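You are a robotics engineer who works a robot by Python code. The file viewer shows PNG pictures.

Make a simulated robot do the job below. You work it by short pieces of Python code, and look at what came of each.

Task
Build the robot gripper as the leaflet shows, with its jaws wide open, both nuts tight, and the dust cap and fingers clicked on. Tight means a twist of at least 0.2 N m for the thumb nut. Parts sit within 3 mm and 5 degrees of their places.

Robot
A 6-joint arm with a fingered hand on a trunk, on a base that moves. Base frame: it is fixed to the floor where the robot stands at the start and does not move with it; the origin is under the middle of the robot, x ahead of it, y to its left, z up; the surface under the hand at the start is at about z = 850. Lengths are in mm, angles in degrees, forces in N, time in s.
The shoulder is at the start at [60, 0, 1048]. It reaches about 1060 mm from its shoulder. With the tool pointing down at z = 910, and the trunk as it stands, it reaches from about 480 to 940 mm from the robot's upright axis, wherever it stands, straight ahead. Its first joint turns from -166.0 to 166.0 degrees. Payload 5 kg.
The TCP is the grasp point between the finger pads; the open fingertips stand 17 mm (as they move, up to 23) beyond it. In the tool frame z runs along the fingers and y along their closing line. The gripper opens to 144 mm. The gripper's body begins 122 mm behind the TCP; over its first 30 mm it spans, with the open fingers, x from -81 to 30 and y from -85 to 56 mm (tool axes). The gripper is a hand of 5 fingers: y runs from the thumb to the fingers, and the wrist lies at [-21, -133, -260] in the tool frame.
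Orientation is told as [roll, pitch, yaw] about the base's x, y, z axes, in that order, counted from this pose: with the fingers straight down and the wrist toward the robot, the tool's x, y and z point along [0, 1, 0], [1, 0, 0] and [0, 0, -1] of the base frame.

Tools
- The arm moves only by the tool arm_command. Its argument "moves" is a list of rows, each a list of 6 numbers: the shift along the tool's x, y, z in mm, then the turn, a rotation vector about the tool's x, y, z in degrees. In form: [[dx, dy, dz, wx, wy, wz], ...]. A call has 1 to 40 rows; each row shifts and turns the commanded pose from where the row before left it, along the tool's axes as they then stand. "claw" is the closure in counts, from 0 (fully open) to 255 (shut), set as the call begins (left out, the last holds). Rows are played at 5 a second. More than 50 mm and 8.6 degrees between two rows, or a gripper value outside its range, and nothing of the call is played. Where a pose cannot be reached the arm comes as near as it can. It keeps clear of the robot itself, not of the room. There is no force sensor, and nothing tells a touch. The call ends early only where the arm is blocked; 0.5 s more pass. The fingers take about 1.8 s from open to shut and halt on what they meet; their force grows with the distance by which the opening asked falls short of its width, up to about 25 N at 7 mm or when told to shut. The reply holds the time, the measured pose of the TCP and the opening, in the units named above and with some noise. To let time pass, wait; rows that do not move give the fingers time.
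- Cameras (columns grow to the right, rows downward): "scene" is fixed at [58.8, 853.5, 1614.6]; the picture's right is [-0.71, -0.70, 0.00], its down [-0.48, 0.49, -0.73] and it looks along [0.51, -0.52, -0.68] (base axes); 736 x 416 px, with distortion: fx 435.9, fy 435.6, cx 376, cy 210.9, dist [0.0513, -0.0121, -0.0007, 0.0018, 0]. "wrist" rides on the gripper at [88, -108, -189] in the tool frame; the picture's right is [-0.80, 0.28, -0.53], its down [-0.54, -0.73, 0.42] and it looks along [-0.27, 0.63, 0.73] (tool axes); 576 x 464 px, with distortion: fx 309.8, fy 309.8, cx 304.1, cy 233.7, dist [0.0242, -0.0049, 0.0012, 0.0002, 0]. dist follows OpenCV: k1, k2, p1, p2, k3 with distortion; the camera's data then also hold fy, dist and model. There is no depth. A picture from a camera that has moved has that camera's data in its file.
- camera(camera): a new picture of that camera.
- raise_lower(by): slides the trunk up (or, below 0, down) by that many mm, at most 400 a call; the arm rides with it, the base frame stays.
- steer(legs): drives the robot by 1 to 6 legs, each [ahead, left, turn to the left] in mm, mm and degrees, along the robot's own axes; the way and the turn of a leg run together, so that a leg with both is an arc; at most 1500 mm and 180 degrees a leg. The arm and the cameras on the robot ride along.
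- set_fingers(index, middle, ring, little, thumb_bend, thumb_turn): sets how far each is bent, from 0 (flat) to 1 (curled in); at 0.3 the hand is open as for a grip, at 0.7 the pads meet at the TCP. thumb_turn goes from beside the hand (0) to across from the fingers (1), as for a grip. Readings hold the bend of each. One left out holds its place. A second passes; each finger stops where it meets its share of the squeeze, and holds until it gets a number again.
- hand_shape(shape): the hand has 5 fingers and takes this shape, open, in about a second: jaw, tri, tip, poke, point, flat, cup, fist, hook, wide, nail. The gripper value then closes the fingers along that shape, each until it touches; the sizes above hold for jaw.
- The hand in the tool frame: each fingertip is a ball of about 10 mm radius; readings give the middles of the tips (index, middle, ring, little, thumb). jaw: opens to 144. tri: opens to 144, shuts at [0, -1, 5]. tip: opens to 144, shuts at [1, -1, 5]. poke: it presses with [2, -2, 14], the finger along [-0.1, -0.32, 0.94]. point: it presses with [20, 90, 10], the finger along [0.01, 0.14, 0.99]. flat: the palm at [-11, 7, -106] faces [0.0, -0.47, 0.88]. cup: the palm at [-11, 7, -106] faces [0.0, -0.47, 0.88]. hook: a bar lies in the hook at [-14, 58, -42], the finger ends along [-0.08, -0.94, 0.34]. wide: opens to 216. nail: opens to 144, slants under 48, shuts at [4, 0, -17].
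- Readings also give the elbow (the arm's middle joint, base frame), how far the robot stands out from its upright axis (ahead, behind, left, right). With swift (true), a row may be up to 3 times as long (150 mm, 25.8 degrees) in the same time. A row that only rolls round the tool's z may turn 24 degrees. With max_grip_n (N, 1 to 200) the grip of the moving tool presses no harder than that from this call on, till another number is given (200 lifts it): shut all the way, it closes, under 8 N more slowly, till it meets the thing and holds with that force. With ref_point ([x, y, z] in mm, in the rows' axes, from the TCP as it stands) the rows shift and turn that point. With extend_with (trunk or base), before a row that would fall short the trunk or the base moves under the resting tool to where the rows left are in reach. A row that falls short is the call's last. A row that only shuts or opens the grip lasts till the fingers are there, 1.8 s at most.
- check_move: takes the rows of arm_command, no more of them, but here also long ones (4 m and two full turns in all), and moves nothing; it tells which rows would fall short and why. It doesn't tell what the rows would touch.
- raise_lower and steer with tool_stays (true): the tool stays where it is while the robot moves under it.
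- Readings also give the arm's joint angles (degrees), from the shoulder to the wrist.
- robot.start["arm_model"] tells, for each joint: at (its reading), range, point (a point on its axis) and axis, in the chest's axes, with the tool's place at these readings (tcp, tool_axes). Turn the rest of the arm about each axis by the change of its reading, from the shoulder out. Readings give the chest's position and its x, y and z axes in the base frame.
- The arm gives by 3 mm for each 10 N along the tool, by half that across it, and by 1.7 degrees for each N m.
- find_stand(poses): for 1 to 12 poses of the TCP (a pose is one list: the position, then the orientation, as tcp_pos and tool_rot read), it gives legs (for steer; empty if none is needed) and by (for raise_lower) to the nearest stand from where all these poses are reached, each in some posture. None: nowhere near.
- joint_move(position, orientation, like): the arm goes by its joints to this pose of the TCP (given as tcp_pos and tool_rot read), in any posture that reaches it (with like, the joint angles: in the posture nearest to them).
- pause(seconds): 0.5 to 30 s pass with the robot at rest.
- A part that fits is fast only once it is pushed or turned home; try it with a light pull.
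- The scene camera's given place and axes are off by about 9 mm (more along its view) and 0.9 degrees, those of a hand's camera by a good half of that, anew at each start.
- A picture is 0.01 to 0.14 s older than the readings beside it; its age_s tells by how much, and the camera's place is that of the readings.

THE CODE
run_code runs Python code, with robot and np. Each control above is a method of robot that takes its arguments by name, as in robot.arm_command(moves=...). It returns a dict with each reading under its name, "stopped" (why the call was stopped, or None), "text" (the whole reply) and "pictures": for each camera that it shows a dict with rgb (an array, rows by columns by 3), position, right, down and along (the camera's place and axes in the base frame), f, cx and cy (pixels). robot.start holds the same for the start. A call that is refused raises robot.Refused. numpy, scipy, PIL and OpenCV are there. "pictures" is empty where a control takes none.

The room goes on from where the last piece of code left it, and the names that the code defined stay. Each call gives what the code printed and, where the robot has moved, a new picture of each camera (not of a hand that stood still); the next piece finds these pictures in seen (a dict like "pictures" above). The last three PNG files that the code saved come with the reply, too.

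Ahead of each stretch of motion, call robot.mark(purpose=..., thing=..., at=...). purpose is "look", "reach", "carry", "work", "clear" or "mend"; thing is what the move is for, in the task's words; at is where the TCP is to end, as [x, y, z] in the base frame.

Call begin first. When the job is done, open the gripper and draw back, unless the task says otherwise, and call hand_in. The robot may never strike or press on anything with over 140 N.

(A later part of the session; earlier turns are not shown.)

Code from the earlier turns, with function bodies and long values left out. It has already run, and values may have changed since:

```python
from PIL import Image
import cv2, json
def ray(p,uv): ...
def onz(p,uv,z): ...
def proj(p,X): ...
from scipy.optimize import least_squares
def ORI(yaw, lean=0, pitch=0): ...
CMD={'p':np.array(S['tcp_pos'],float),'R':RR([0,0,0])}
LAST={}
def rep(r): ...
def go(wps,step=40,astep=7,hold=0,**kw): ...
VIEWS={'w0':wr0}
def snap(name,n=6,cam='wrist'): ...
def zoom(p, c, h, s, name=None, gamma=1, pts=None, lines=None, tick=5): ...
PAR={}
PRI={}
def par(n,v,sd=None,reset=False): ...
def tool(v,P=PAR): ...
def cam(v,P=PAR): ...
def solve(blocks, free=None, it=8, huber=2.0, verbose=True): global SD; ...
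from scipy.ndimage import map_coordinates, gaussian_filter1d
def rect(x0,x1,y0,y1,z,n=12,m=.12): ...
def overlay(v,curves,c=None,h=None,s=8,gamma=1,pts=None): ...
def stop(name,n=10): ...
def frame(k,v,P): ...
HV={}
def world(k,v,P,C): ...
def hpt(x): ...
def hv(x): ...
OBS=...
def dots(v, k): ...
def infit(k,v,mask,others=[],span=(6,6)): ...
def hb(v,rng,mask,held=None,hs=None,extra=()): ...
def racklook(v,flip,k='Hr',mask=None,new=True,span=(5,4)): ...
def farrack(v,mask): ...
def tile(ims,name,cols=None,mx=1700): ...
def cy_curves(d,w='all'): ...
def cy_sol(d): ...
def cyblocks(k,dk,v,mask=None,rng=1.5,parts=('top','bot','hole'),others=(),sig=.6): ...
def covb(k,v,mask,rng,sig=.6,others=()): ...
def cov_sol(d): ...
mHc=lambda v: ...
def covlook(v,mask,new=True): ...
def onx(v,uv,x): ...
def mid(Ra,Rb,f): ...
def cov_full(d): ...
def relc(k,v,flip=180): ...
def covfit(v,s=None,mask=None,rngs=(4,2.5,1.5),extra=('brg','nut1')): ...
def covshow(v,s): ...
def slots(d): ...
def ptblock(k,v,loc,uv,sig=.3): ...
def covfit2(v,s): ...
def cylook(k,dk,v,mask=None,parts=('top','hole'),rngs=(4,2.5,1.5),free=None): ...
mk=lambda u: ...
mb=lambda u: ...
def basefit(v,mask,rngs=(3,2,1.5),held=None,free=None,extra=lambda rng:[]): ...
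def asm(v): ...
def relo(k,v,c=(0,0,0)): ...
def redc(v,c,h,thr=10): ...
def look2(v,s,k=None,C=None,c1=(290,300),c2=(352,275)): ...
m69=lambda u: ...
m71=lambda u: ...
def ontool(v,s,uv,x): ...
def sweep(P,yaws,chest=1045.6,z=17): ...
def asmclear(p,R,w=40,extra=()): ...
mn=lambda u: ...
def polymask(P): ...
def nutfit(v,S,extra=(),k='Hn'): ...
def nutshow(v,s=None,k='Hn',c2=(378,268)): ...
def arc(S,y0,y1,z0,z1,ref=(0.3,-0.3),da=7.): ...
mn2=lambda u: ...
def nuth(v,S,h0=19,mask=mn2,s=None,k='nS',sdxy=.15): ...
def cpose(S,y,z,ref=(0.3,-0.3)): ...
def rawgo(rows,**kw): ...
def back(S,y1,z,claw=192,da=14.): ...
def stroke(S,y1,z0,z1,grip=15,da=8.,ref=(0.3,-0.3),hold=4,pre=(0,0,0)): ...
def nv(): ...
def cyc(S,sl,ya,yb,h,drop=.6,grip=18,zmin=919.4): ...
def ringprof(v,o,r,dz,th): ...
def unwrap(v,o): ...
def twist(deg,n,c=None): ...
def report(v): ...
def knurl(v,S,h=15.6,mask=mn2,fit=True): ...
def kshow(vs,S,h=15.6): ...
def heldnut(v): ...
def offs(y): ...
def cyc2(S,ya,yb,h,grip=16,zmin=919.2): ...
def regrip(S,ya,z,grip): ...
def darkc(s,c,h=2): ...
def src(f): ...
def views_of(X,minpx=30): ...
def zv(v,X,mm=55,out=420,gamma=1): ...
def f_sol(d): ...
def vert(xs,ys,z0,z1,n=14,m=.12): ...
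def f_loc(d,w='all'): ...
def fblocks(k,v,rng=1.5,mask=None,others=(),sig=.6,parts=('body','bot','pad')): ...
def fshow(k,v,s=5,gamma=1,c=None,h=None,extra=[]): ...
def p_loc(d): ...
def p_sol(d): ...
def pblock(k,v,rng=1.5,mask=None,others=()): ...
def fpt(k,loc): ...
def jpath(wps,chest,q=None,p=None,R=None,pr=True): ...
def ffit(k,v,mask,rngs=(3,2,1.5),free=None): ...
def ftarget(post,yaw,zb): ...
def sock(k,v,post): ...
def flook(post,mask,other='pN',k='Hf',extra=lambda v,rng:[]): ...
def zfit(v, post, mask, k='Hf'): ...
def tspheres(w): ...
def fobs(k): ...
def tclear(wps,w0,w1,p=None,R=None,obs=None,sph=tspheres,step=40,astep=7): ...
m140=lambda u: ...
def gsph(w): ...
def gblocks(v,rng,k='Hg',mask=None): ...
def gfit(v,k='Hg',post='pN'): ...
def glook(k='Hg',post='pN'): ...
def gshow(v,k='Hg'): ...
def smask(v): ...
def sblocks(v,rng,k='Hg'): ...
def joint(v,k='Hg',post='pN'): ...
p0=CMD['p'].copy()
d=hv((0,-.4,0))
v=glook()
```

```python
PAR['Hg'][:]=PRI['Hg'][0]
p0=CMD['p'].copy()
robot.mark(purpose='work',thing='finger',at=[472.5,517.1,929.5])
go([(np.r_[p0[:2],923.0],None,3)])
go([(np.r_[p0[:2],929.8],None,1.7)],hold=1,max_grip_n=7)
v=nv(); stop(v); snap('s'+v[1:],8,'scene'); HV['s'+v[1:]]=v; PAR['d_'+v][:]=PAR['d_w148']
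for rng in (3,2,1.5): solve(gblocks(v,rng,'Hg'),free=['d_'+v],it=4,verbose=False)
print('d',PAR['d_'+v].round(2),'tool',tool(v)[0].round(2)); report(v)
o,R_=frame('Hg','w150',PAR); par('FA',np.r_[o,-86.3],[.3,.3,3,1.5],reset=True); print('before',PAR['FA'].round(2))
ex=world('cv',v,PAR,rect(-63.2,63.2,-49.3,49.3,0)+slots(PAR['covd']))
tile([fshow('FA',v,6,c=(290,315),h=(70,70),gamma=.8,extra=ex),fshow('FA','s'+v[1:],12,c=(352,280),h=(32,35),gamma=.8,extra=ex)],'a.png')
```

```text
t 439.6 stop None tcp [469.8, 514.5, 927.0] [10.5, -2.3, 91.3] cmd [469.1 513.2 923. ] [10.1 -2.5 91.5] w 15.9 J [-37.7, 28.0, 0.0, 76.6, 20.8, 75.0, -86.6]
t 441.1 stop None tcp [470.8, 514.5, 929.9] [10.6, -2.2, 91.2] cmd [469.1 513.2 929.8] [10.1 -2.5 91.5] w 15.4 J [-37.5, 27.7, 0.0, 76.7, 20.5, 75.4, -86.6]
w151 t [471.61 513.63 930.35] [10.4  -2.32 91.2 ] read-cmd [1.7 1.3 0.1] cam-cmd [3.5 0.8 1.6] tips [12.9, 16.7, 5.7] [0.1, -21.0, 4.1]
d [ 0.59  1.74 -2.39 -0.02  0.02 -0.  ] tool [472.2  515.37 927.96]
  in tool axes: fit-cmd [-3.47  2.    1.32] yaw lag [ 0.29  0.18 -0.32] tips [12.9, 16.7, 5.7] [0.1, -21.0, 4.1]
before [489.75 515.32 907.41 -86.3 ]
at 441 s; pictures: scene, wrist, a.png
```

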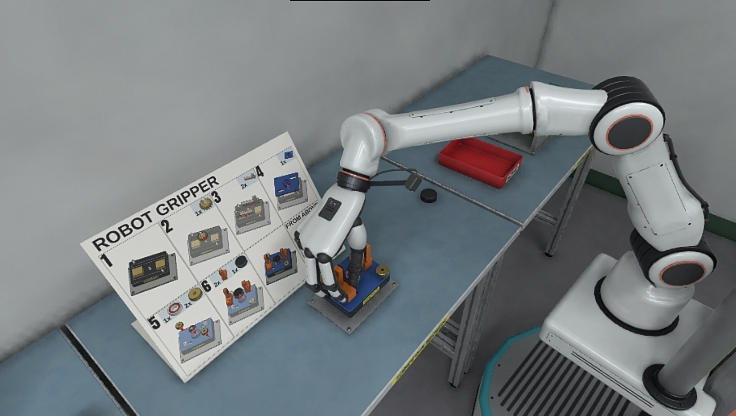

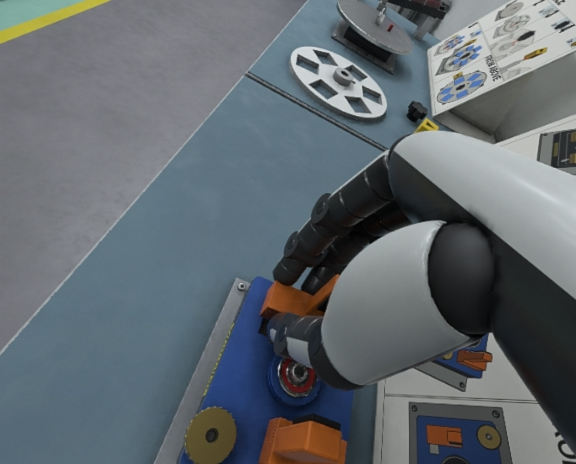

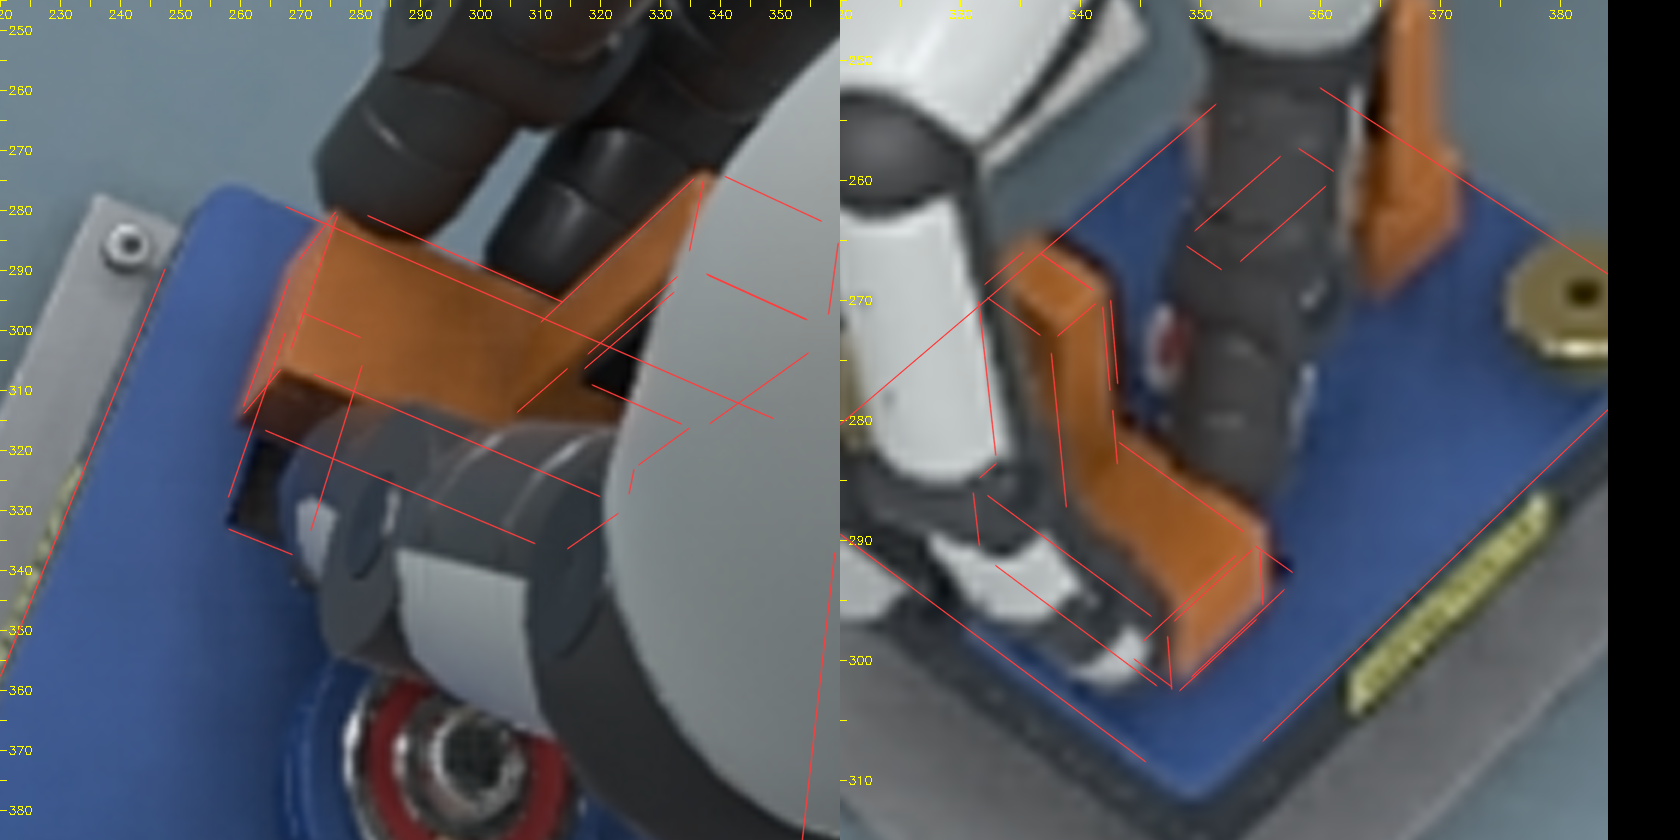

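```python
def shift(a,b,box_,mode='rgb'):
    x0,x1,y0,y1=box_; A=VIEWS[a]['rgb'].astype(float); B=VIEWS[b]['rgb'].astype(float)
    Y,X=np.mgrid[y0:y1,x0:x1].astype(float)
    def f(d): return np.concatenate([(map_coordinates(B[...,k],[Y+d[1]/2,X+d[0]/2],order=3)*np.exp(d[2])-map_coordinates(A[...,k],[Y-d[1]/2,X-d[0]/2],order=3)).ravel() for k in range(3)])
    return least_squares(f,[0,0,0],loss='soft_l1',f_scale=5).x[:2].round(2)
for a,b in (('s149','s150'),('s150','s151')):
    print(a,b,'base end',shift(a,b,(348,356,290,301)),'upright top',shift(a,b,(334,344,263,273)),'B top',shift(a,b,(366,373,240,250)),'B base',shift(a,b,(365,374,258,271)),'label',shift(a,b,(361,381,285,306)),'thumb',shift(a,b,(350,366,246,256)))
tile([zoom(VIEWS[s_],(350,280),(26,28),12) for s_ in ('s149','s150','s151')],'a.png',mx=1900)
```

```text
s149 s150 base end [-0.06  0.11] upright top [0.08 0.1 ] B top [0.01 0.02] B base [-0.    0.01] label [0. 0.] thumb [-0.04  0.38]
s150 s151 base end [ 0.7  -0.59] upright top [ 0.71 -0.53] B top [0.17 0.11] B base [-0.02  0.03] label [ 0. -0.] thumb [ 0.47 -1.54]
at 441 s; pictures: a.png
```

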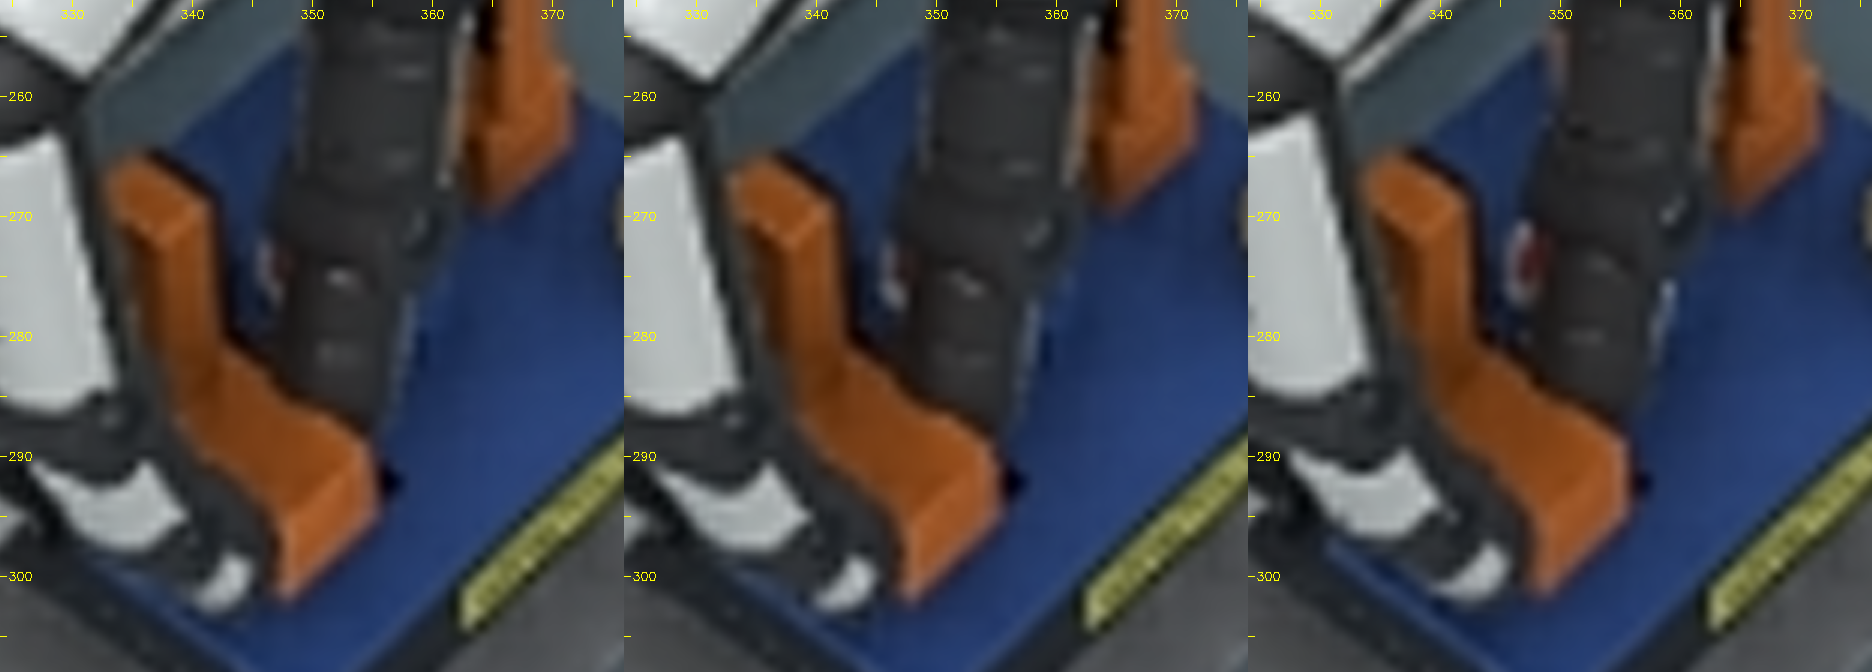

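```python
p0=CMD['p'].copy()
robot.mark(purpose='work',thing='finger',at=[472.2,518.0,927.5])
go([(p0+hv((-3.0,0,0))+[0,0,-3],None,1.5)],hold=1)
v=nv(); stop(v); snap('s'+v[1:],8,'scene'); HV['s'+v[1:]]=v
for a,b in (('s150','s'+v[1:]),):
    print(a,b,'base end',shift(a,b,(348,356,290,301)),'upright top',shift(a,b,(334,344,263,273)),'B base',shift(a,b,(365,374,258,271)),'thumb',shift(a,b,(350,366,246,256)))
```

```text
t 442.0 stop None tcp [471.1, 516.7, 930.6] [10.6, -2.2, 91.2] cmd [468.9 516.2 926.8] [10.1 -2.5 91.5] w 16.0 J [-37.8, 28.2, 0.0, 76.0, 20.4, 75.3, -86.2]
w152 t [471.91 516.16 928.75] [10.46 -2.34 91.25] read-cmd [2.2 0.5 3.8] cam-cmd [4.5 0.2 2. ] tips [12.6, 16.5, 6.0] [-0.1, -22.0, 4.2]
s150 s152 base end [-0.21 -0.23] upright top [-0.16  0.05] B base [ 0.09 -0.11] thumb [-0.65 -0.86]
at 442 s; pictures: scene, wrist
```

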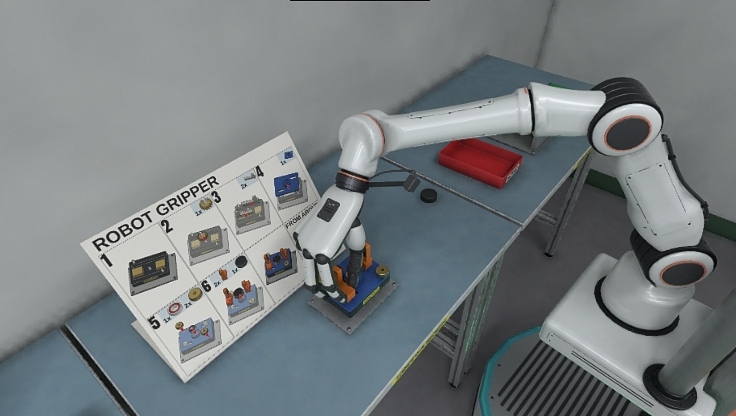

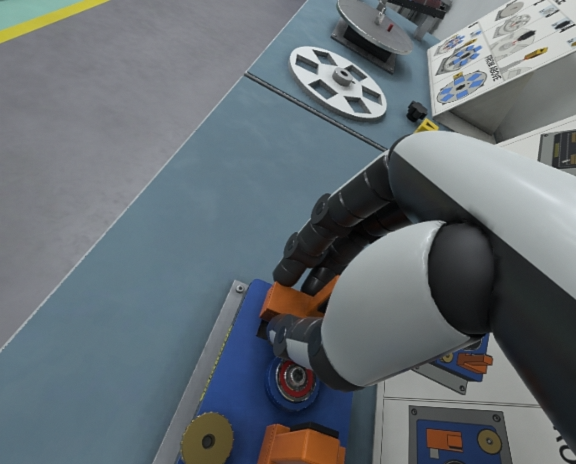

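```python
L=views_of((577.1,117.8,860),25); L.sort(key=lambda o:o[2]); print([(o[0],o[1],o[2],o[3],o[4]) for o in L[:30]])
ims=[zv(v_,(577.1,117.8,859),mm=32,out=480,gamma=.55) for v_ in ['w1','w2','w100','w101','w102','w130','w131','w132','w129'] ]
tile(ims,'a.png',3)
par('FA',np.r_[ftarget('pN',-86,908)[0],-86],[1,1,1,1],reset=True)
O3={'leaf':OBS['leaf'],'Bb':fobs('FB')[0],'Bu':fobs('FB')[1],'Ab':fobs('FA')[0],'Au':fobs('FA')[1],'S2':(np.array([528.4,522,903.4]),np.eye(3),(-11,-11,0),(11,11,16)),'S1':(np.array([455.2,424.4,903.4]),np.eye(3),(-11,-11,0),(11,11,16))}
for ps in (4,14,20,26,34):
    R_=ORI(ps,0,-2); P_=hpt((0,0,4+7+15.5))+R_@np.array([0,1.5,0]); print(ps,end=' '); tclear([(P_,R_,10)],50,50,p=P_+[0,0,60],R=R_,obs=O3)
```

```text
[('w54', [410, 280], 294, 105, 37), ('w53', [408, 282], 295, 106, 38), ('w52', [396, 284], 306, 106, 40), ('w55', [396, 286], 306, 105, 40), ('w56', [396, 286], 306, 105, 40), ('w57', [396, 286], 306, 105, 40), ('w44', [391, 287], 314, 107, 39), ('w43', [391, 289], 315, 106, 39), ('w46', [387, 290], 315, 108, 38), ('w48', [388, 289], 316, 108, 38), ('w47', [386, 289], 317, 108, 39), ('w49', [387, 290], 317, 108, 38), ('w51', [376, 293], 327, 107, 41), ('w50', [374, 295], 328, 108, 40), ('w45', [371, 296], 332, 107, 42), ('w42', [365, 296], 336, 107, 44), ('w131', [448, 364], 343, -180, 34), ('w132', [448, 364], 343, -180, 34), ('w21', [343, 123], 359, 138, 32), ('w130', [420, 372], 360, 179, 39), ('w135', [310, 225], 360, 120, 47), ('w101', [491, 389], 392, 152, 29), ('w100', [470, 390], 404, 152, 32), ('w102', [421, 392], 438, 152, 39), ('w84', [296, 90], 487, 98, 30), ('w85', [295, 90], 487, 97, 30), ('w86', [294, 89], 487, 98, 30), ('w88', [296, 91], 487, 97, 30), ('w83', [298, 92], 488, 97, 31), ('w89', [300, 95], 490, 97, 31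)]
4 6 rows {'leaf': (72.0, 0, 5), 'Bb': (5.5, 4, 5), 'Bu': (2.1, 13, 5), 'Ab': (18.3, 7, 5), 'Au': (25.6, 0, 5), 'S2': (12.9, 0, 5), 'S1': (22.5, 7, 5)}
14 6 rows {'leaf': (70.7, 4, 5), 'Bb': (12.2, 4, 5), 'Bu': (5.5, 13, 5), 'Ab': (18.1, 0, 5), 'Au': (19.9, 0, 5), 'S2': (7.0, 0, 5), 'S1': (16.8, 7, 5)}
20 6 rows {'leaf': (70.3, 4, 5), 'Bb': (16.2, 4, 5), 'Bu': (8.1, 13, 5), 'Ab': (14.8, 0, 5), 'Au': (16.4, 0, 5), 'S2': (3.7, 0, 5), 'S1': (13.4, 7, 5)}
26 6 rows {'leaf': (70.3, 4, 5), 'Bb': (15.0, 7, 5), 'Bu': (10.8, 13, 5), 'Ab': (11.4, 0, 5), 'Au': (12.8, 0, 0), 'S2': (0.8, 0, 5), 'S1': (10.2, 7, 5)}
34 6 rows {'leaf': (70.9, 4, 5), 'Bb': (10.9, 7, 5), 'Bu': (12.9, 7, 5), 'Ab': (6.9, 0, 5), 'Au': (8.0, 0, 5), 'S2': (-2.4, 0, 5), 'S1': (6.2, 7, 5)}
at 442 s; pictures: a.png
```

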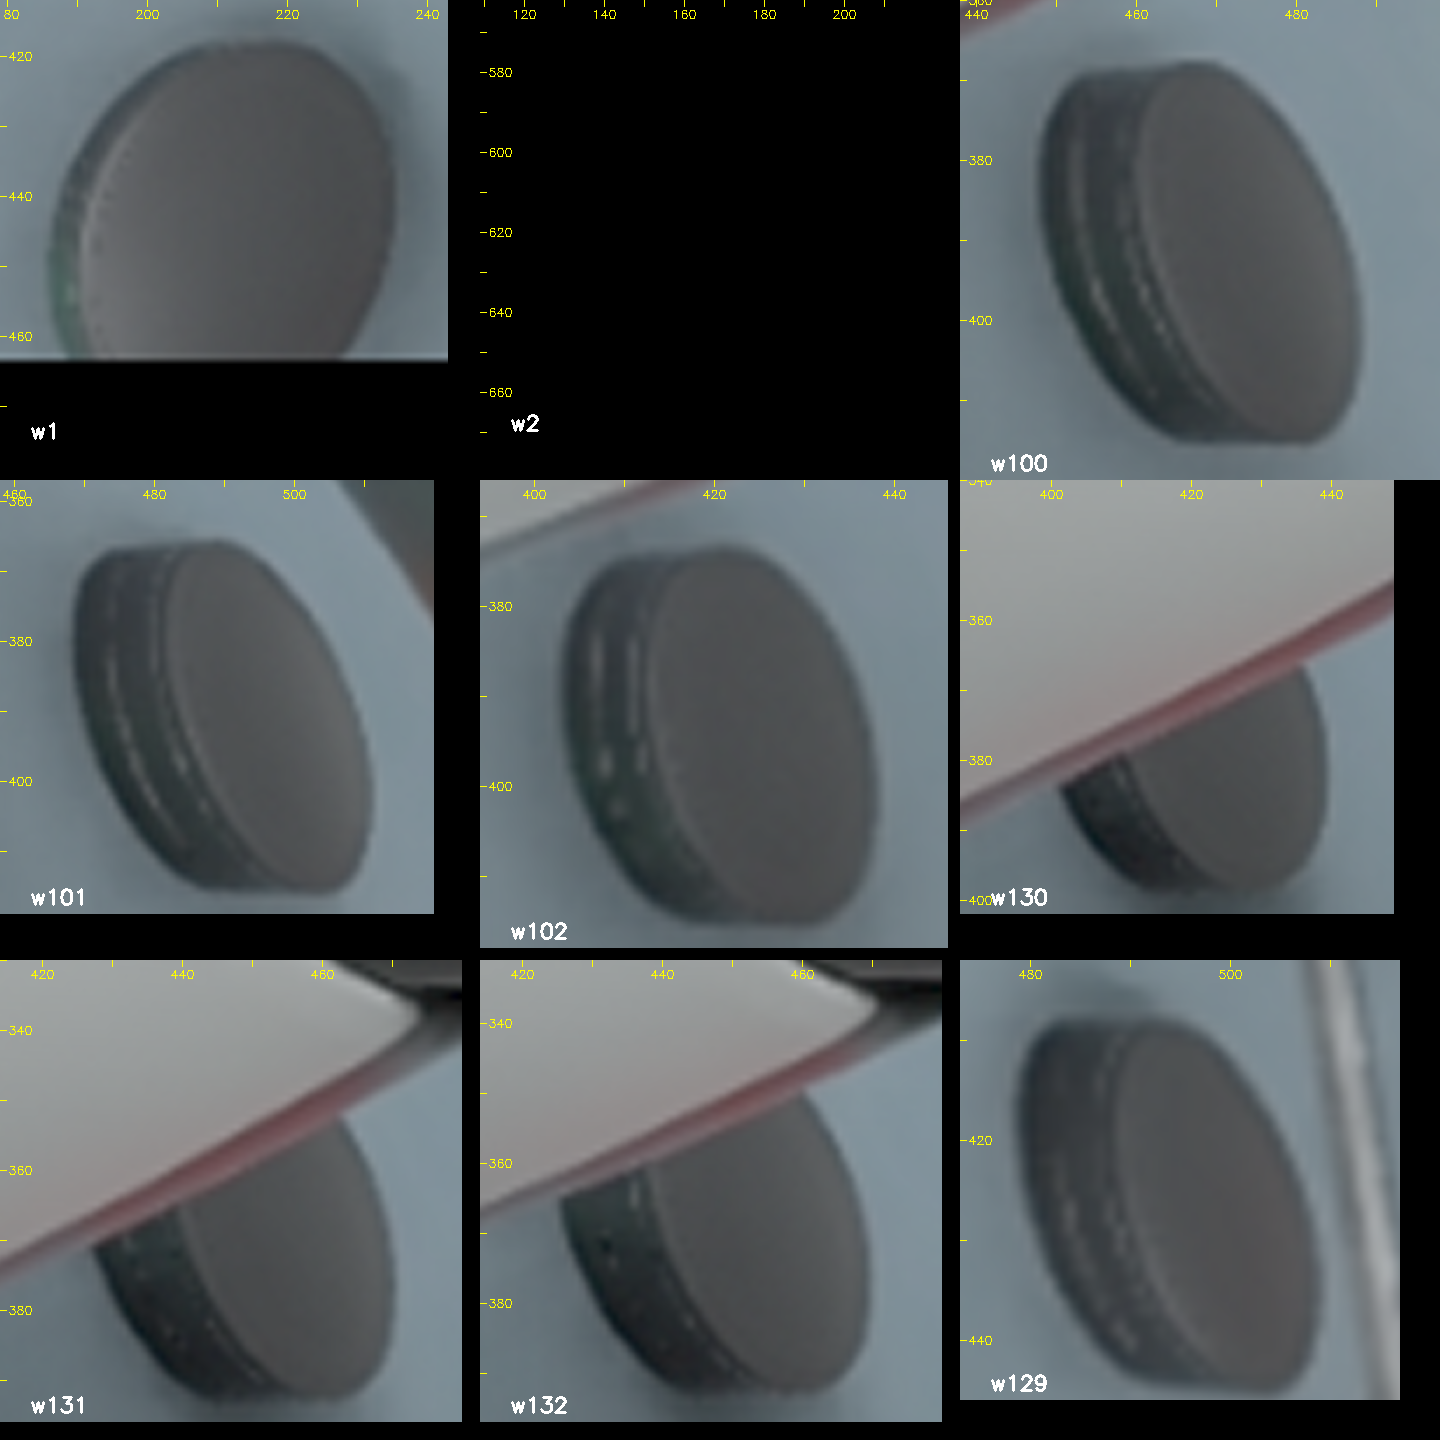

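```python
def backx(v,uvs,x):
    c=cam(v); t,Rt=tool(v); o=Rt.T@(c['position']-t); D=ray(c,np.array(uvs,float))@Rt; return o+D*((x-o[0])/D[:,0])[:,None]
print(backx('w130',[(348,243),(345,255),(342,268),(336,274),(331,285),(333,291)],-13).round(1))
ims=[]
for s_,w_ in [('s141','w141'),('s140','w140'),('s142','w142'),('s145','w145')]:
    t,Rt=tool(w_); c=cam(s_); R_=ORI(12,0,-2); P_=hpt((0,0,4+7+15.5))+R_@np.array([0,1.5,0])
    U=np.array([fpt('FB',(x,y,63.8)) for x in(-5.7,8.3) for y in(-8,8)]); Ut=(U-P_)@R_
    ims.append(zoom(c,proj(c,(t+Rt@[-20,0,-50])[None]).ravel(),45,7,pts=proj(c,Ut@Rt.T+t),gamma=.6))
print(Ut.round(1))
for w_ in ('w141','w140'):
    t,Rt=tool(w_); c=cam(w_); ims.append(zoom(c,(350,250),78,4,pts=proj(c,Ut@Rt.T+t),gamma=.6,tick=10))
tile(ims,'a.png',3,mx=1900)
```

```text
[[-13.   48.3 -27.3]
 [-13.   36.5 -27.5]
 [-13.   24.4 -28. ]
 [-13.   21.5 -22.1]
 [-13.   13.  -19.4]
 [-13.    6.5 -24.2]]
[[-46.3   2.  -47.3]
 [-44.3 -13.8 -47.8]
 [-32.4   3.8 -47.2]
 [-30.4 -12.1 -47.8]]
at 442 s; pictures: a.png
```

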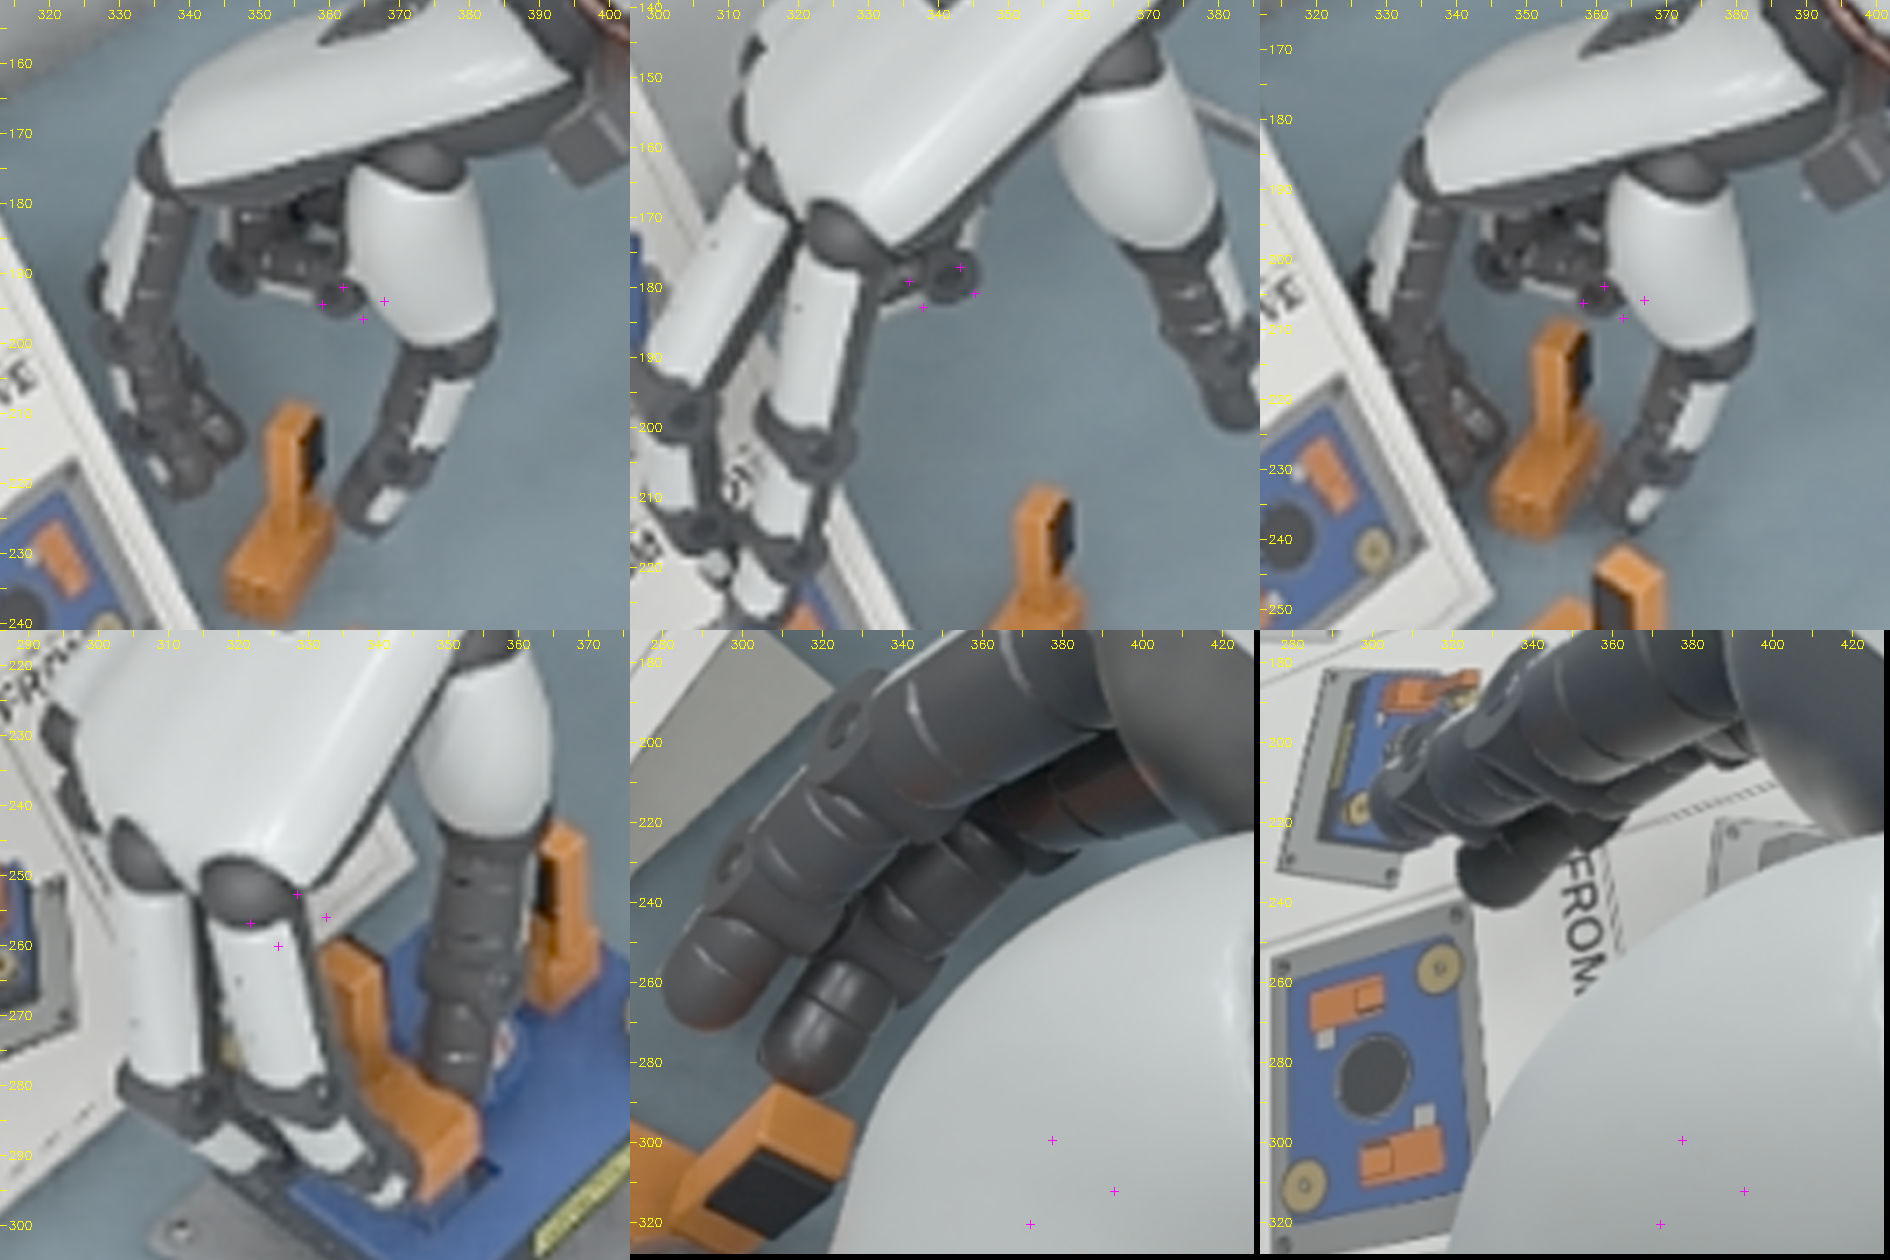

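```python
def tritool(obs):
    A=np.zeros((3,3));b=np.zeros(3);rs=[]
    for s_,w_,uv in obs:
        c=cam(s_); t,Rt=tool(w_); o=Rt.T@(c['position']-t); d=ray(c,np.array([uv],float))[0]@Rt; M=np.eye(3)-np.outer(d,d); A+=M; b+=M@o; rs.append((o,d,M))
    X=np.linalg.solve(A,b); return X.round(1),[np.linalg.norm(M@(X-o)).round(1) for o,d,M in rs]
print('DIP',tritool([('s141','w141',(362,193.3)),('s140','w140',(342,178))]))
def backs(s_,w_,uvs,x):
    c=cam(s_); t,Rt=tool(w_); o=Rt.T@(c['position']-t); D=ray(c,np.array(uvs,float))@Rt; return (o+D*((x-o[0])/D[:,0])[:,None]).round(1)
for x in (-28,-37,-46): print(x,backs('s141','w141',[(346,189.5),(362,193.3),(346,193),(353,194.5),(362,196.5)],x).tolist())
ims=[]
for s_ in [k for k in VIEWS if k[0]=='s' and 'w'+k[1:] in VIEWS and 'd_w'+k[1:] in PAR]:
    w_='w'+s_[1:]; print(s_,VIEWS[w_]['read']['shape'],VIEWS[w_]['read']['tool_rot'],VIEWS[w_]['read']['gripper_width'],end='; ')
for s_ in ['s3','s7','s11','s16','s42','s45']:
    w_='w'+s_[1:]; t,Rt=tool(w_); c=cam(s_); ims.append(zoom(c,proj(c,(t+Rt@[-20,0,-50])[None]).ravel(),45,7,gamma=.6)); cv2.putText(ims[-1],s_,(30,600),0,.8,(255,0,0),2)
tile(ims,'a.png',3,mx=1900)
```

```text
DIP (array([-28.7,  -5.1, -57.1]), [np.float64(1.3), np.float64(1.3)])
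-28 [[-28.0, 36.4, -53.0], [-28.0, -5.0, -55.9], [-28.0, 35.8, -43.4], [-28.0, 17.5, -45.1], [-28.0, -5.7, -47.2]]
-37 [[-37.0, 40.2, -47.0], [-37.0, -1.6, -49.9], [-37.0, 39.6, -37.2], [-37.0, 21.1, -39.0], [-37.0, -2.4, -41.1]]
-46 [[-46.0, 44.0, -40.9], [-46.0, 1.7, -43.8], [-46.0, 43.4, -31.0], [-46.0, 24.7, -32.8], [-46.0, 0.9, -34.9]]
s0 jaw [-0.1, 0.0, 0.0] 143.6; s2 tip [0.0, 0.1, 34.9] 41.1; s3 tip [0.0, 0.2, 35.0] 41.2; s4 tip [0.1, 0.1, 35.0] 41.2; s7 tip [-0.1, -0.1, 35.0] 8.5; s9 tip [0.1, 0.0, 30.7] 8.5; s11 tip [0.1, 0.0, 30.7] 8.6; s15 tip [0.1, 0.0, 30.7] 29.7; s16 tip [-32.8, -0.1, 111.1] 36.5; s21 tip [-32.1, -9.2, 87.7] 6.5; s22 tip [-34.4, -0.3, 102.4] 6.6; s23 tip [-32.9, -4.7, 95.9] 6.1; s24 tip [-33.6, -3.0, 97.4] 6.1; s25 tip [-33.6, -3.0, 97.4] 5.5; s26 tip [-33.6, -3.0, 97.4] 5.4; s27 tip [-33.6, -3.0, 97.4] 30.6; s42 tri [-0.2, 0.1, -27.0] 58.4; s45 tri [-0.2, 0.0, -27.2] 13.6; s50 tri [-0.1, -2.5, -27.1] 4.8; s51 nail [-0.2, -0.1, -27.1] 44.7; s55 nail [0.1, 2.9, -27.1] 26.3; s58 nail [1.1, 7.7, 54.4] 25.4; s59 nail [3.7, 7.0, 54.2] 25.4; s60 nail [3.7, 6.8, 54.2] 25.9; s61 nail [3.8, 6.9, 53.9] 25.4; s62 nail [3.8, 6.3, 53.8] 25.0; s63 nail [0.2, 3.0, 53.9] 45.7; s64 nail [0.2, 3.0, 53.8] 19.5; s65 nail [0.1, 3.0, 53.8] 19.3; s66 nail [0.7, 4.8, 53.8] 19.3; s67 nail [0.6, 4.8, 53.8] 18.1; s68 nail [0.5, 4.3, 53.7] 18.7; s69 nail [0.6, 4.6, 53.9] 31.4; s70 nail [0.7, 4.4, 53.8] 3.8; s71 nail [0.7, 4.5, 53.8] 3.7; s72 tip [-0.2, -0.3, 109.9] 46.2; s76 tip [0.4, 0.0, 109.9] 22.8; s77 tip [0.2, 0.1, 109.9] 22.8; s80 tip [0.0, 0.0, -70.1] 20.8; s100 tip [-0.2, 0.0, 39.0] 41.9; s103 tip [0.4, 0.0, 130.2] 23.6; s123 tip [0.0, 0.2, 51.9] 31.6; s129 tip [-0.1, 0.3, -0.1] 41.0; s133 tip [0.4, 0.0, 94.1] 18.5; s139 tip [1.9, 0.0, 94.7] 17.7; s140 tri [3.3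, 0.3, 71.9] 136.8; s141 tri [10.1, -2.3, 21.8] 38.5; s142 tri [10.2, -2.4, 21.3] 38.5; s143 tri [10.2, -2.4, 21.3] 16.4; s144 tri [10.4, -2.5, 91.4] 16.4; s145 tri [10.4, -2.2, 91.3] 16.4; s146 tri [10.5, -2.4, 91.2] 16.5; s147 tri [10.5, -2.2, 91.3] 16.5; s148 tri [10.5, -2.2, 91.3] 16.5; s149 tri [10.5, -2.5, 91.2] 15.7; s150 tri [10.4, -2.5, 91.3] 16.1; s151 tri [10.6, -2.2, 91.2] 15.4; s152 tri [10.6, -2.2, 91.2] 16.0;
at 442 s; pictures: a.png
```

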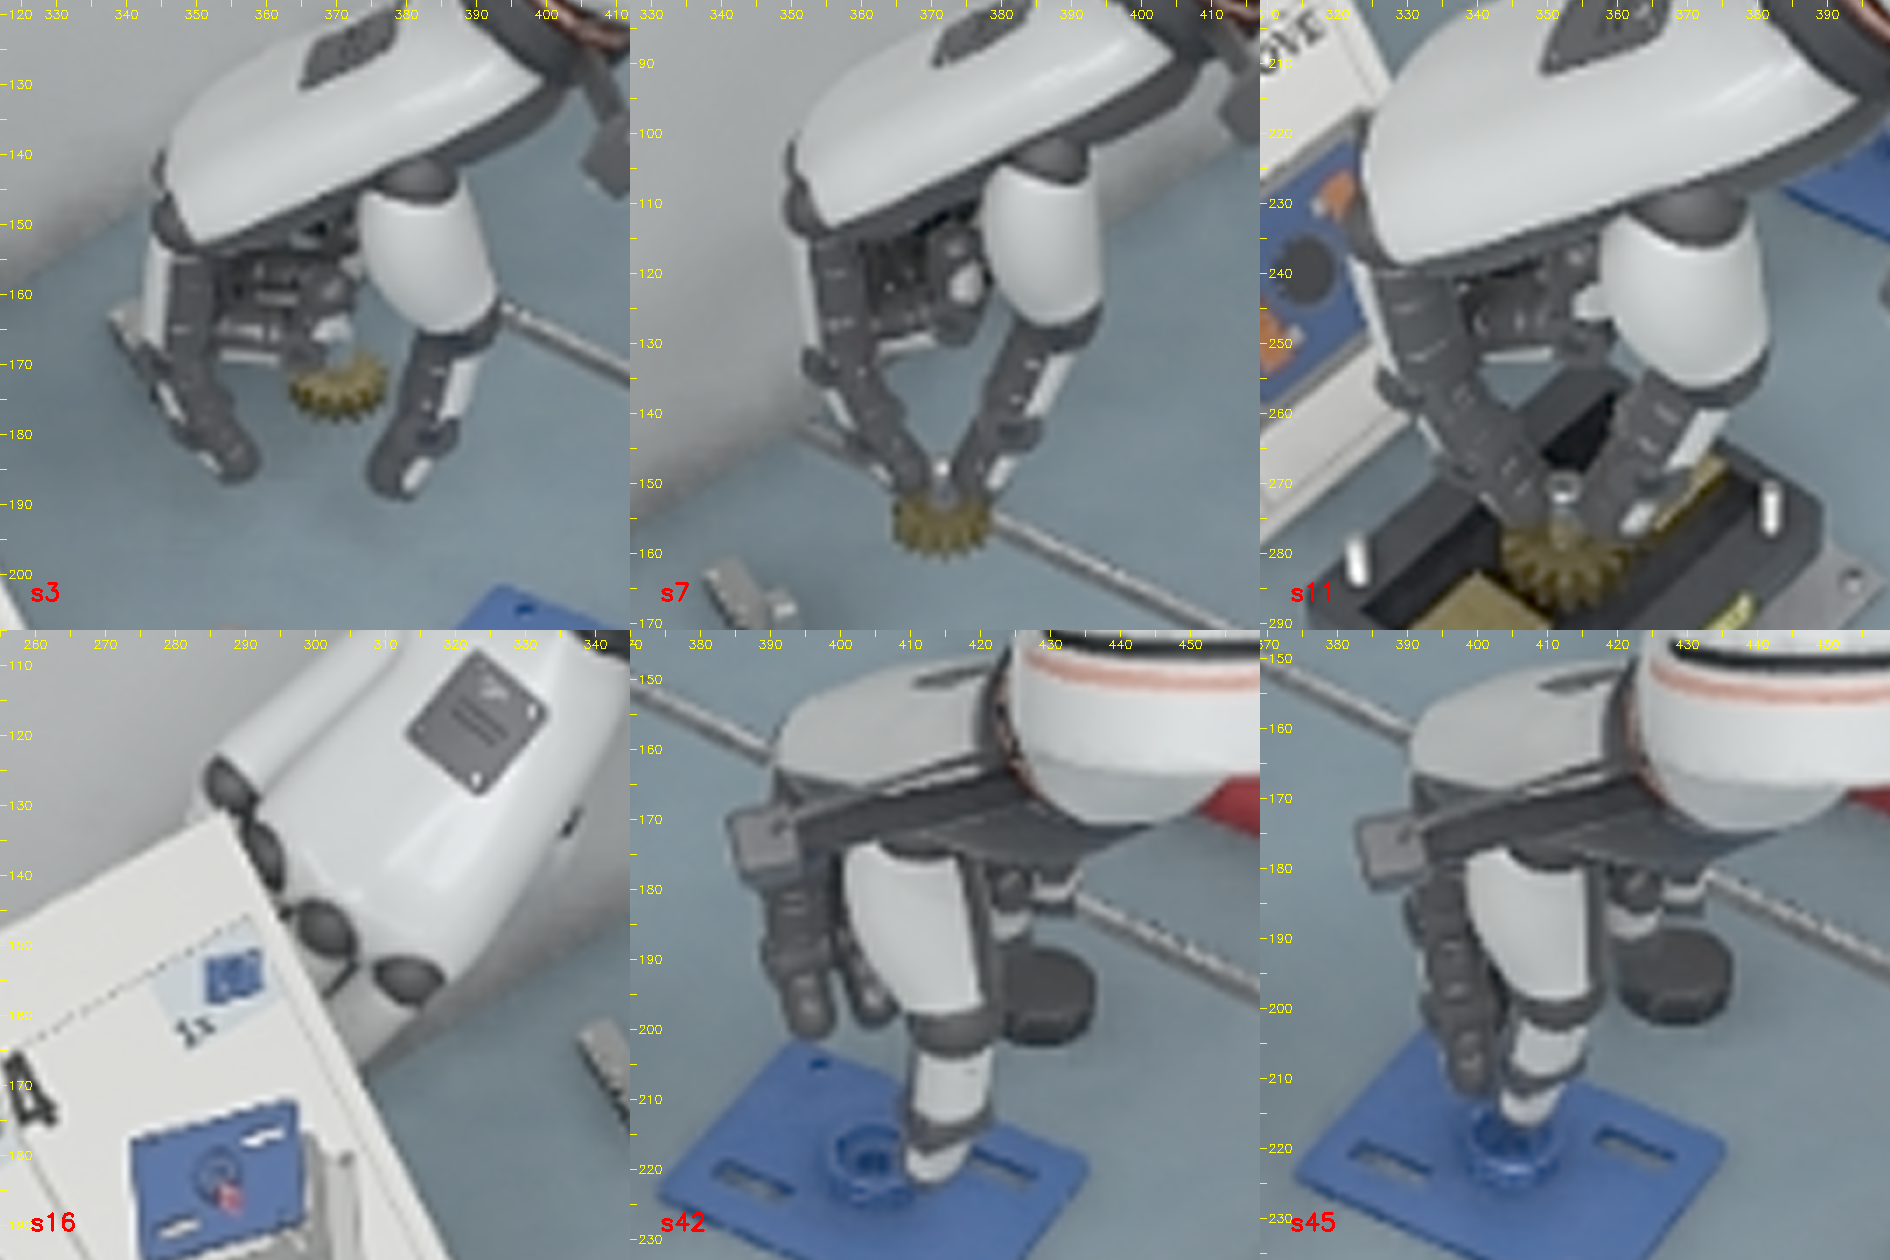

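```python
def pspheres(w):
    h=w/2
    S_=[(1,h+10,5,10.5),(5,h*.7+26,-14,11.5),(11,42+w/5,-42,12.5),(15,46+w/10,-66,13),(19,45,-90,16),(0,-h-10,4,11),(0,-h*.9-21,-13,13),(0,-h*.7-34,-32,14),(0,-50-w/8,-58,19),(3,-55-w/8,-90,28)]
    for x,dz in ((-12.5,10),(-37,0),(-57,-9)):
        S_+=[(x,y,z+dz,10) for y,z in ((-5,-57),(8,-56),(22,-54.5),(36,-53),(-9,-76),(42,-75))]
    S_+=[(-18,44,-105,16),(-42,42,-108,16),(-66,38,-110,16),(-11,0,-135,42),(-25,-45,-165,48),(-21,-90,-205,52),(-21,-133,-260,68),(88,-108,-189,35)]
    return np.array(S_,float)
BALL=np.array([.4,-.8,5.0])
for ps,ln in ((14,0),(14,-12),(14,-18),(20,-12),(20,-16),(26,-12)):
    R_=ORI(ps,ln,-1); P_=hpt((0,0,4+7+9))-R_@BALL; print(ps,ln,end=' '); tclear([(P_,R_,10)],54,54,p=P_+[0,0,70],R=R_,obs=O3,sph=pspheres)
print('bin',onz(cam('s152'),np.array([[440,160],[456,136],[503,187]]),890))
RC=ORI(17,-16,-1); PC=np.r_[PAR['cap'][:2],851.4+10.3]-RC@BALL; print(PC)
p0=CMD['p'].copy(); Rc=CMD['R'].copy()
W4=[(p0+[0,0,20],Rc,20),(p0+[2,0,62],Rc,42),(np.array([490,480,1005.]),mid(Rc,RC,.12),42),(np.array([560,220,985.]),mid(Rc,RC,.8),45),(PC+[0,8,72],RC,40)]
tclear(W4,34,34,obs=O3); q=jpath(W4,948); q=jpath([(PC,RC)],948,q,W4[-1][0],RC)
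PP=hpt((0,0,4+7+9))-RC@BALL
q=jpath([(PC+[0,0,60],RC),(np.array([520,330,1000.]),RC),(PP+[0,0,80],RC),(PP,RC)],948,q,PC,RC)
```

```text
14 0 7 rows {'leaf': (70.6, 0, 6), 'Bb': (24.2, 5, 6), 'Bu': (-2.0, 16, 6), 'Ab': (26.9, 0, 6), 'Au': (29.1, 0, 6), 'S2': (17.6, 0, 6), 'S1': (17.7, 5, 6)}
14 -12 7 rows {'leaf': (70.5, 0, 6), 'Bb': (24.4, 5, 6), 'Bu': (6.3, 16, 6), 'Ab': (25.1, 6, 6), 'Au': (24.6, 11, 6), 'S2': (14.7, 1, 6), 'S1': (17.9, 5, 6)}
14 -18 7 rows {'leaf': (70.5, 0, 6), 'Bb': (24.5, 5, 6), 'Bu': (12.1, 16, 6), 'Ab': (23.3, 6, 6), 'Au': (19.1, 11, 6), 'S2': (12.7, 1, 6), 'S1': (18.0, 5, 6)}
20 -12 7 rows {'leaf': (71.3, 0, 6), 'Bb': (21.4, 5, 6), 'Bu': (6.2, 16, 6), 'Ab': (23.8, 0, 6), 'Au': (23.1, 12, 6), 'S2': (11.8, 1, 6), 'S1': (14.3, 5, 6)}
20 -16 7 rows {'leaf': (71.3, 0, 6), 'Bb': (21.5, 5, 5), 'Bu': (10.0, 16, 6), 'Ab': (23.8, 0, 6), 'Au': (19.6, 12, 6), 'S2': (10.6, 1, 6), 'S1': (14.3, 5, 6)}
26 -12 7 rows {'leaf': (72.5, 0, 6), 'Bb': (18.4, 5, 5), 'Bu': (6.4, 16, 6), 'Ab': (20.6, 0, 6), 'Au': (19.1, 3, 6), 'S2': (9.6, 1, 6), 'S1': (10.8, 5, 6)}
bin [[ 629.1874548     8.44049352  890.        ]
 [ 669.82121673 -119.77750401  890.        ]
 [ 439.01740947  -11.0533977   890.        ]]
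[577.4715646  118.99500325 866.62977653]
16 rows {'leaf': (81.1, 11, 0), 'Bb': (24.9, 8, 0), 'Bu': (11.0, 0, 7), 'Ab': (0.5, 7, 0), 'Au': (7.5, 7, 2), 'S2': (29.4, 4, 0), 'S1': (36.2, 8, 0)}
err 0.0 end [-20.  -7.   0. 118. -37.  39.   6.] min|q5| 39.0 maxstep [2. 5. 0. 6. 7. 5. 9.]
err 0.0 end [-19.  -3.   0. 125. -44.  28.  19.] min|q5| 28.0 maxstep [0. 2. 0. 2. 3. 4. 5.]
err 0.0 end [-59.  20.   0.  88. -62.  69.  37.] min|q5| 28.0 maxstep [3. 3. 0. 4. 3. 3. 4.]
at 442 s; pictures: none, as the robot has not moved
```

```python
RC=ORI(12,-18,-1); PC=np.r_[PAR['cap'][:2],851.4+10.3]-RC@BALL
p0=CMD['p'].copy(); Rc=CMD['R'].copy()
W4=[(p0+[0,0,20],Rc,20),(p0+[2,0,64],Rc,44),(np.array([488,485,1010.]),mid(Rc,RC,.1),42),(np.array([512,405,1010.]),mid(Rc,RC,.32),45),(np.array([562,215,975.]),mid(Rc,RC,.82),45),(PC+[0,8,75],RC,40)]
tclear(W4,34,34,obs=O3)
robot.mark(purpose='clear',thing='finger',at=[488,485,1010])
go([],hold=1,claw=190,max_grip_n=25)
go(W4[:2]); 
robot.mark(purpose='reach',thing='dust cap',at=[float(x) for x in PC.round(1)])
go(W4[2:])
r=robot.hand_shape(shape='tip'); rep(r)
go([(PC+[-1.5,0,24],RC,11)],claw=148,hold=1)
v=nv(); stop(v); snap('s'+v[1:],8,'scene'); print(LAST['r']['fingertips'])
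Image.fromarray(overlay(v,world('cap',v,PAR,cy_curves(PAR['capd'])),c=(280,290),h=(90,90),s=5,gamma=.6)).save('a.png')
```

```text
18 rows {'leaf': (81.1, 11, 0), 'Bb': (24.9, 8, 0), 'Bu': (15.8, 9, 0), 'Ab': (0.5, 7, 0), 'Au': (7.6, 7, 2), 'S2': (29.4, 4, 0), 'S1': (36.2, 8, 0)}
t 443.6 stop None tcp [470.9, 516.9, 928.8] [10.6, -2.2, 91.2] cmd [468.9 516.2 926.8] [10.1 -2.5 91.5] w 34.9 J [-37.8, 28.3, 0.0, 75.9, 20.4, 75.4, -86.2]
t 444.7 stop None tcp [474.4, 513.2, 994.6] [10.4, -2.4, 91.1] cmd [470.9 516.2 990.8] [10.1 -2.5 91.5] w 34.9 J [-37.4, 27.3, 0.0, 68.3, 15.2, 83.7, -83.6]
t 448.8 stop None tcp [579.0, 127.8, 943.1] [-18.1, -0.8, 12.0] cmd [577.5 127.1 941.6] [-18.  -1.  12.] w 34.9 J [-22.9, -5.5, 0.0, 116.2, -46.8, 44.4, 15.5]
t 449.7 stop None tcp [579.0, 127.8, 942.9] [-18.1, -0.8, 12.0] cmd [577.5 127.1 941.6] [-18.  -1.  12.] w 134.1 J [-22.9, -5.5, 0.0, 116.2, -46.8, 44.4, 15.6]
t 452.1 stop None tcp [576.7, 121.1, 893.3] [-17.8, -0.9, 12.0] cmd [576.  119.1 890.6] [-18.  -1.  12.] w 59.4 J [-22.1, -3.5, 0.0, 121.3, -50.6, 37.3, 24.1]
w153 t [578.12 119.42 892.63] [-17.97  -0.95  11.99] read-cmd [0.7 2.  2.7] cam-cmd [ 3.2 -0.2  3.4] tips [-0.1, 40.2, 6.2] [-0.7, -41.5, 4.4]
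[[-0.1, 40.2, 6.2], [-12.7, -4.6, -67.0], [-34.6, -9.8, -77.7], [-51.2, -10.5, -87.8], [-0.7, -41.5, 4.4]]
at 452 s; pictures: scene, wrist, a.png
```

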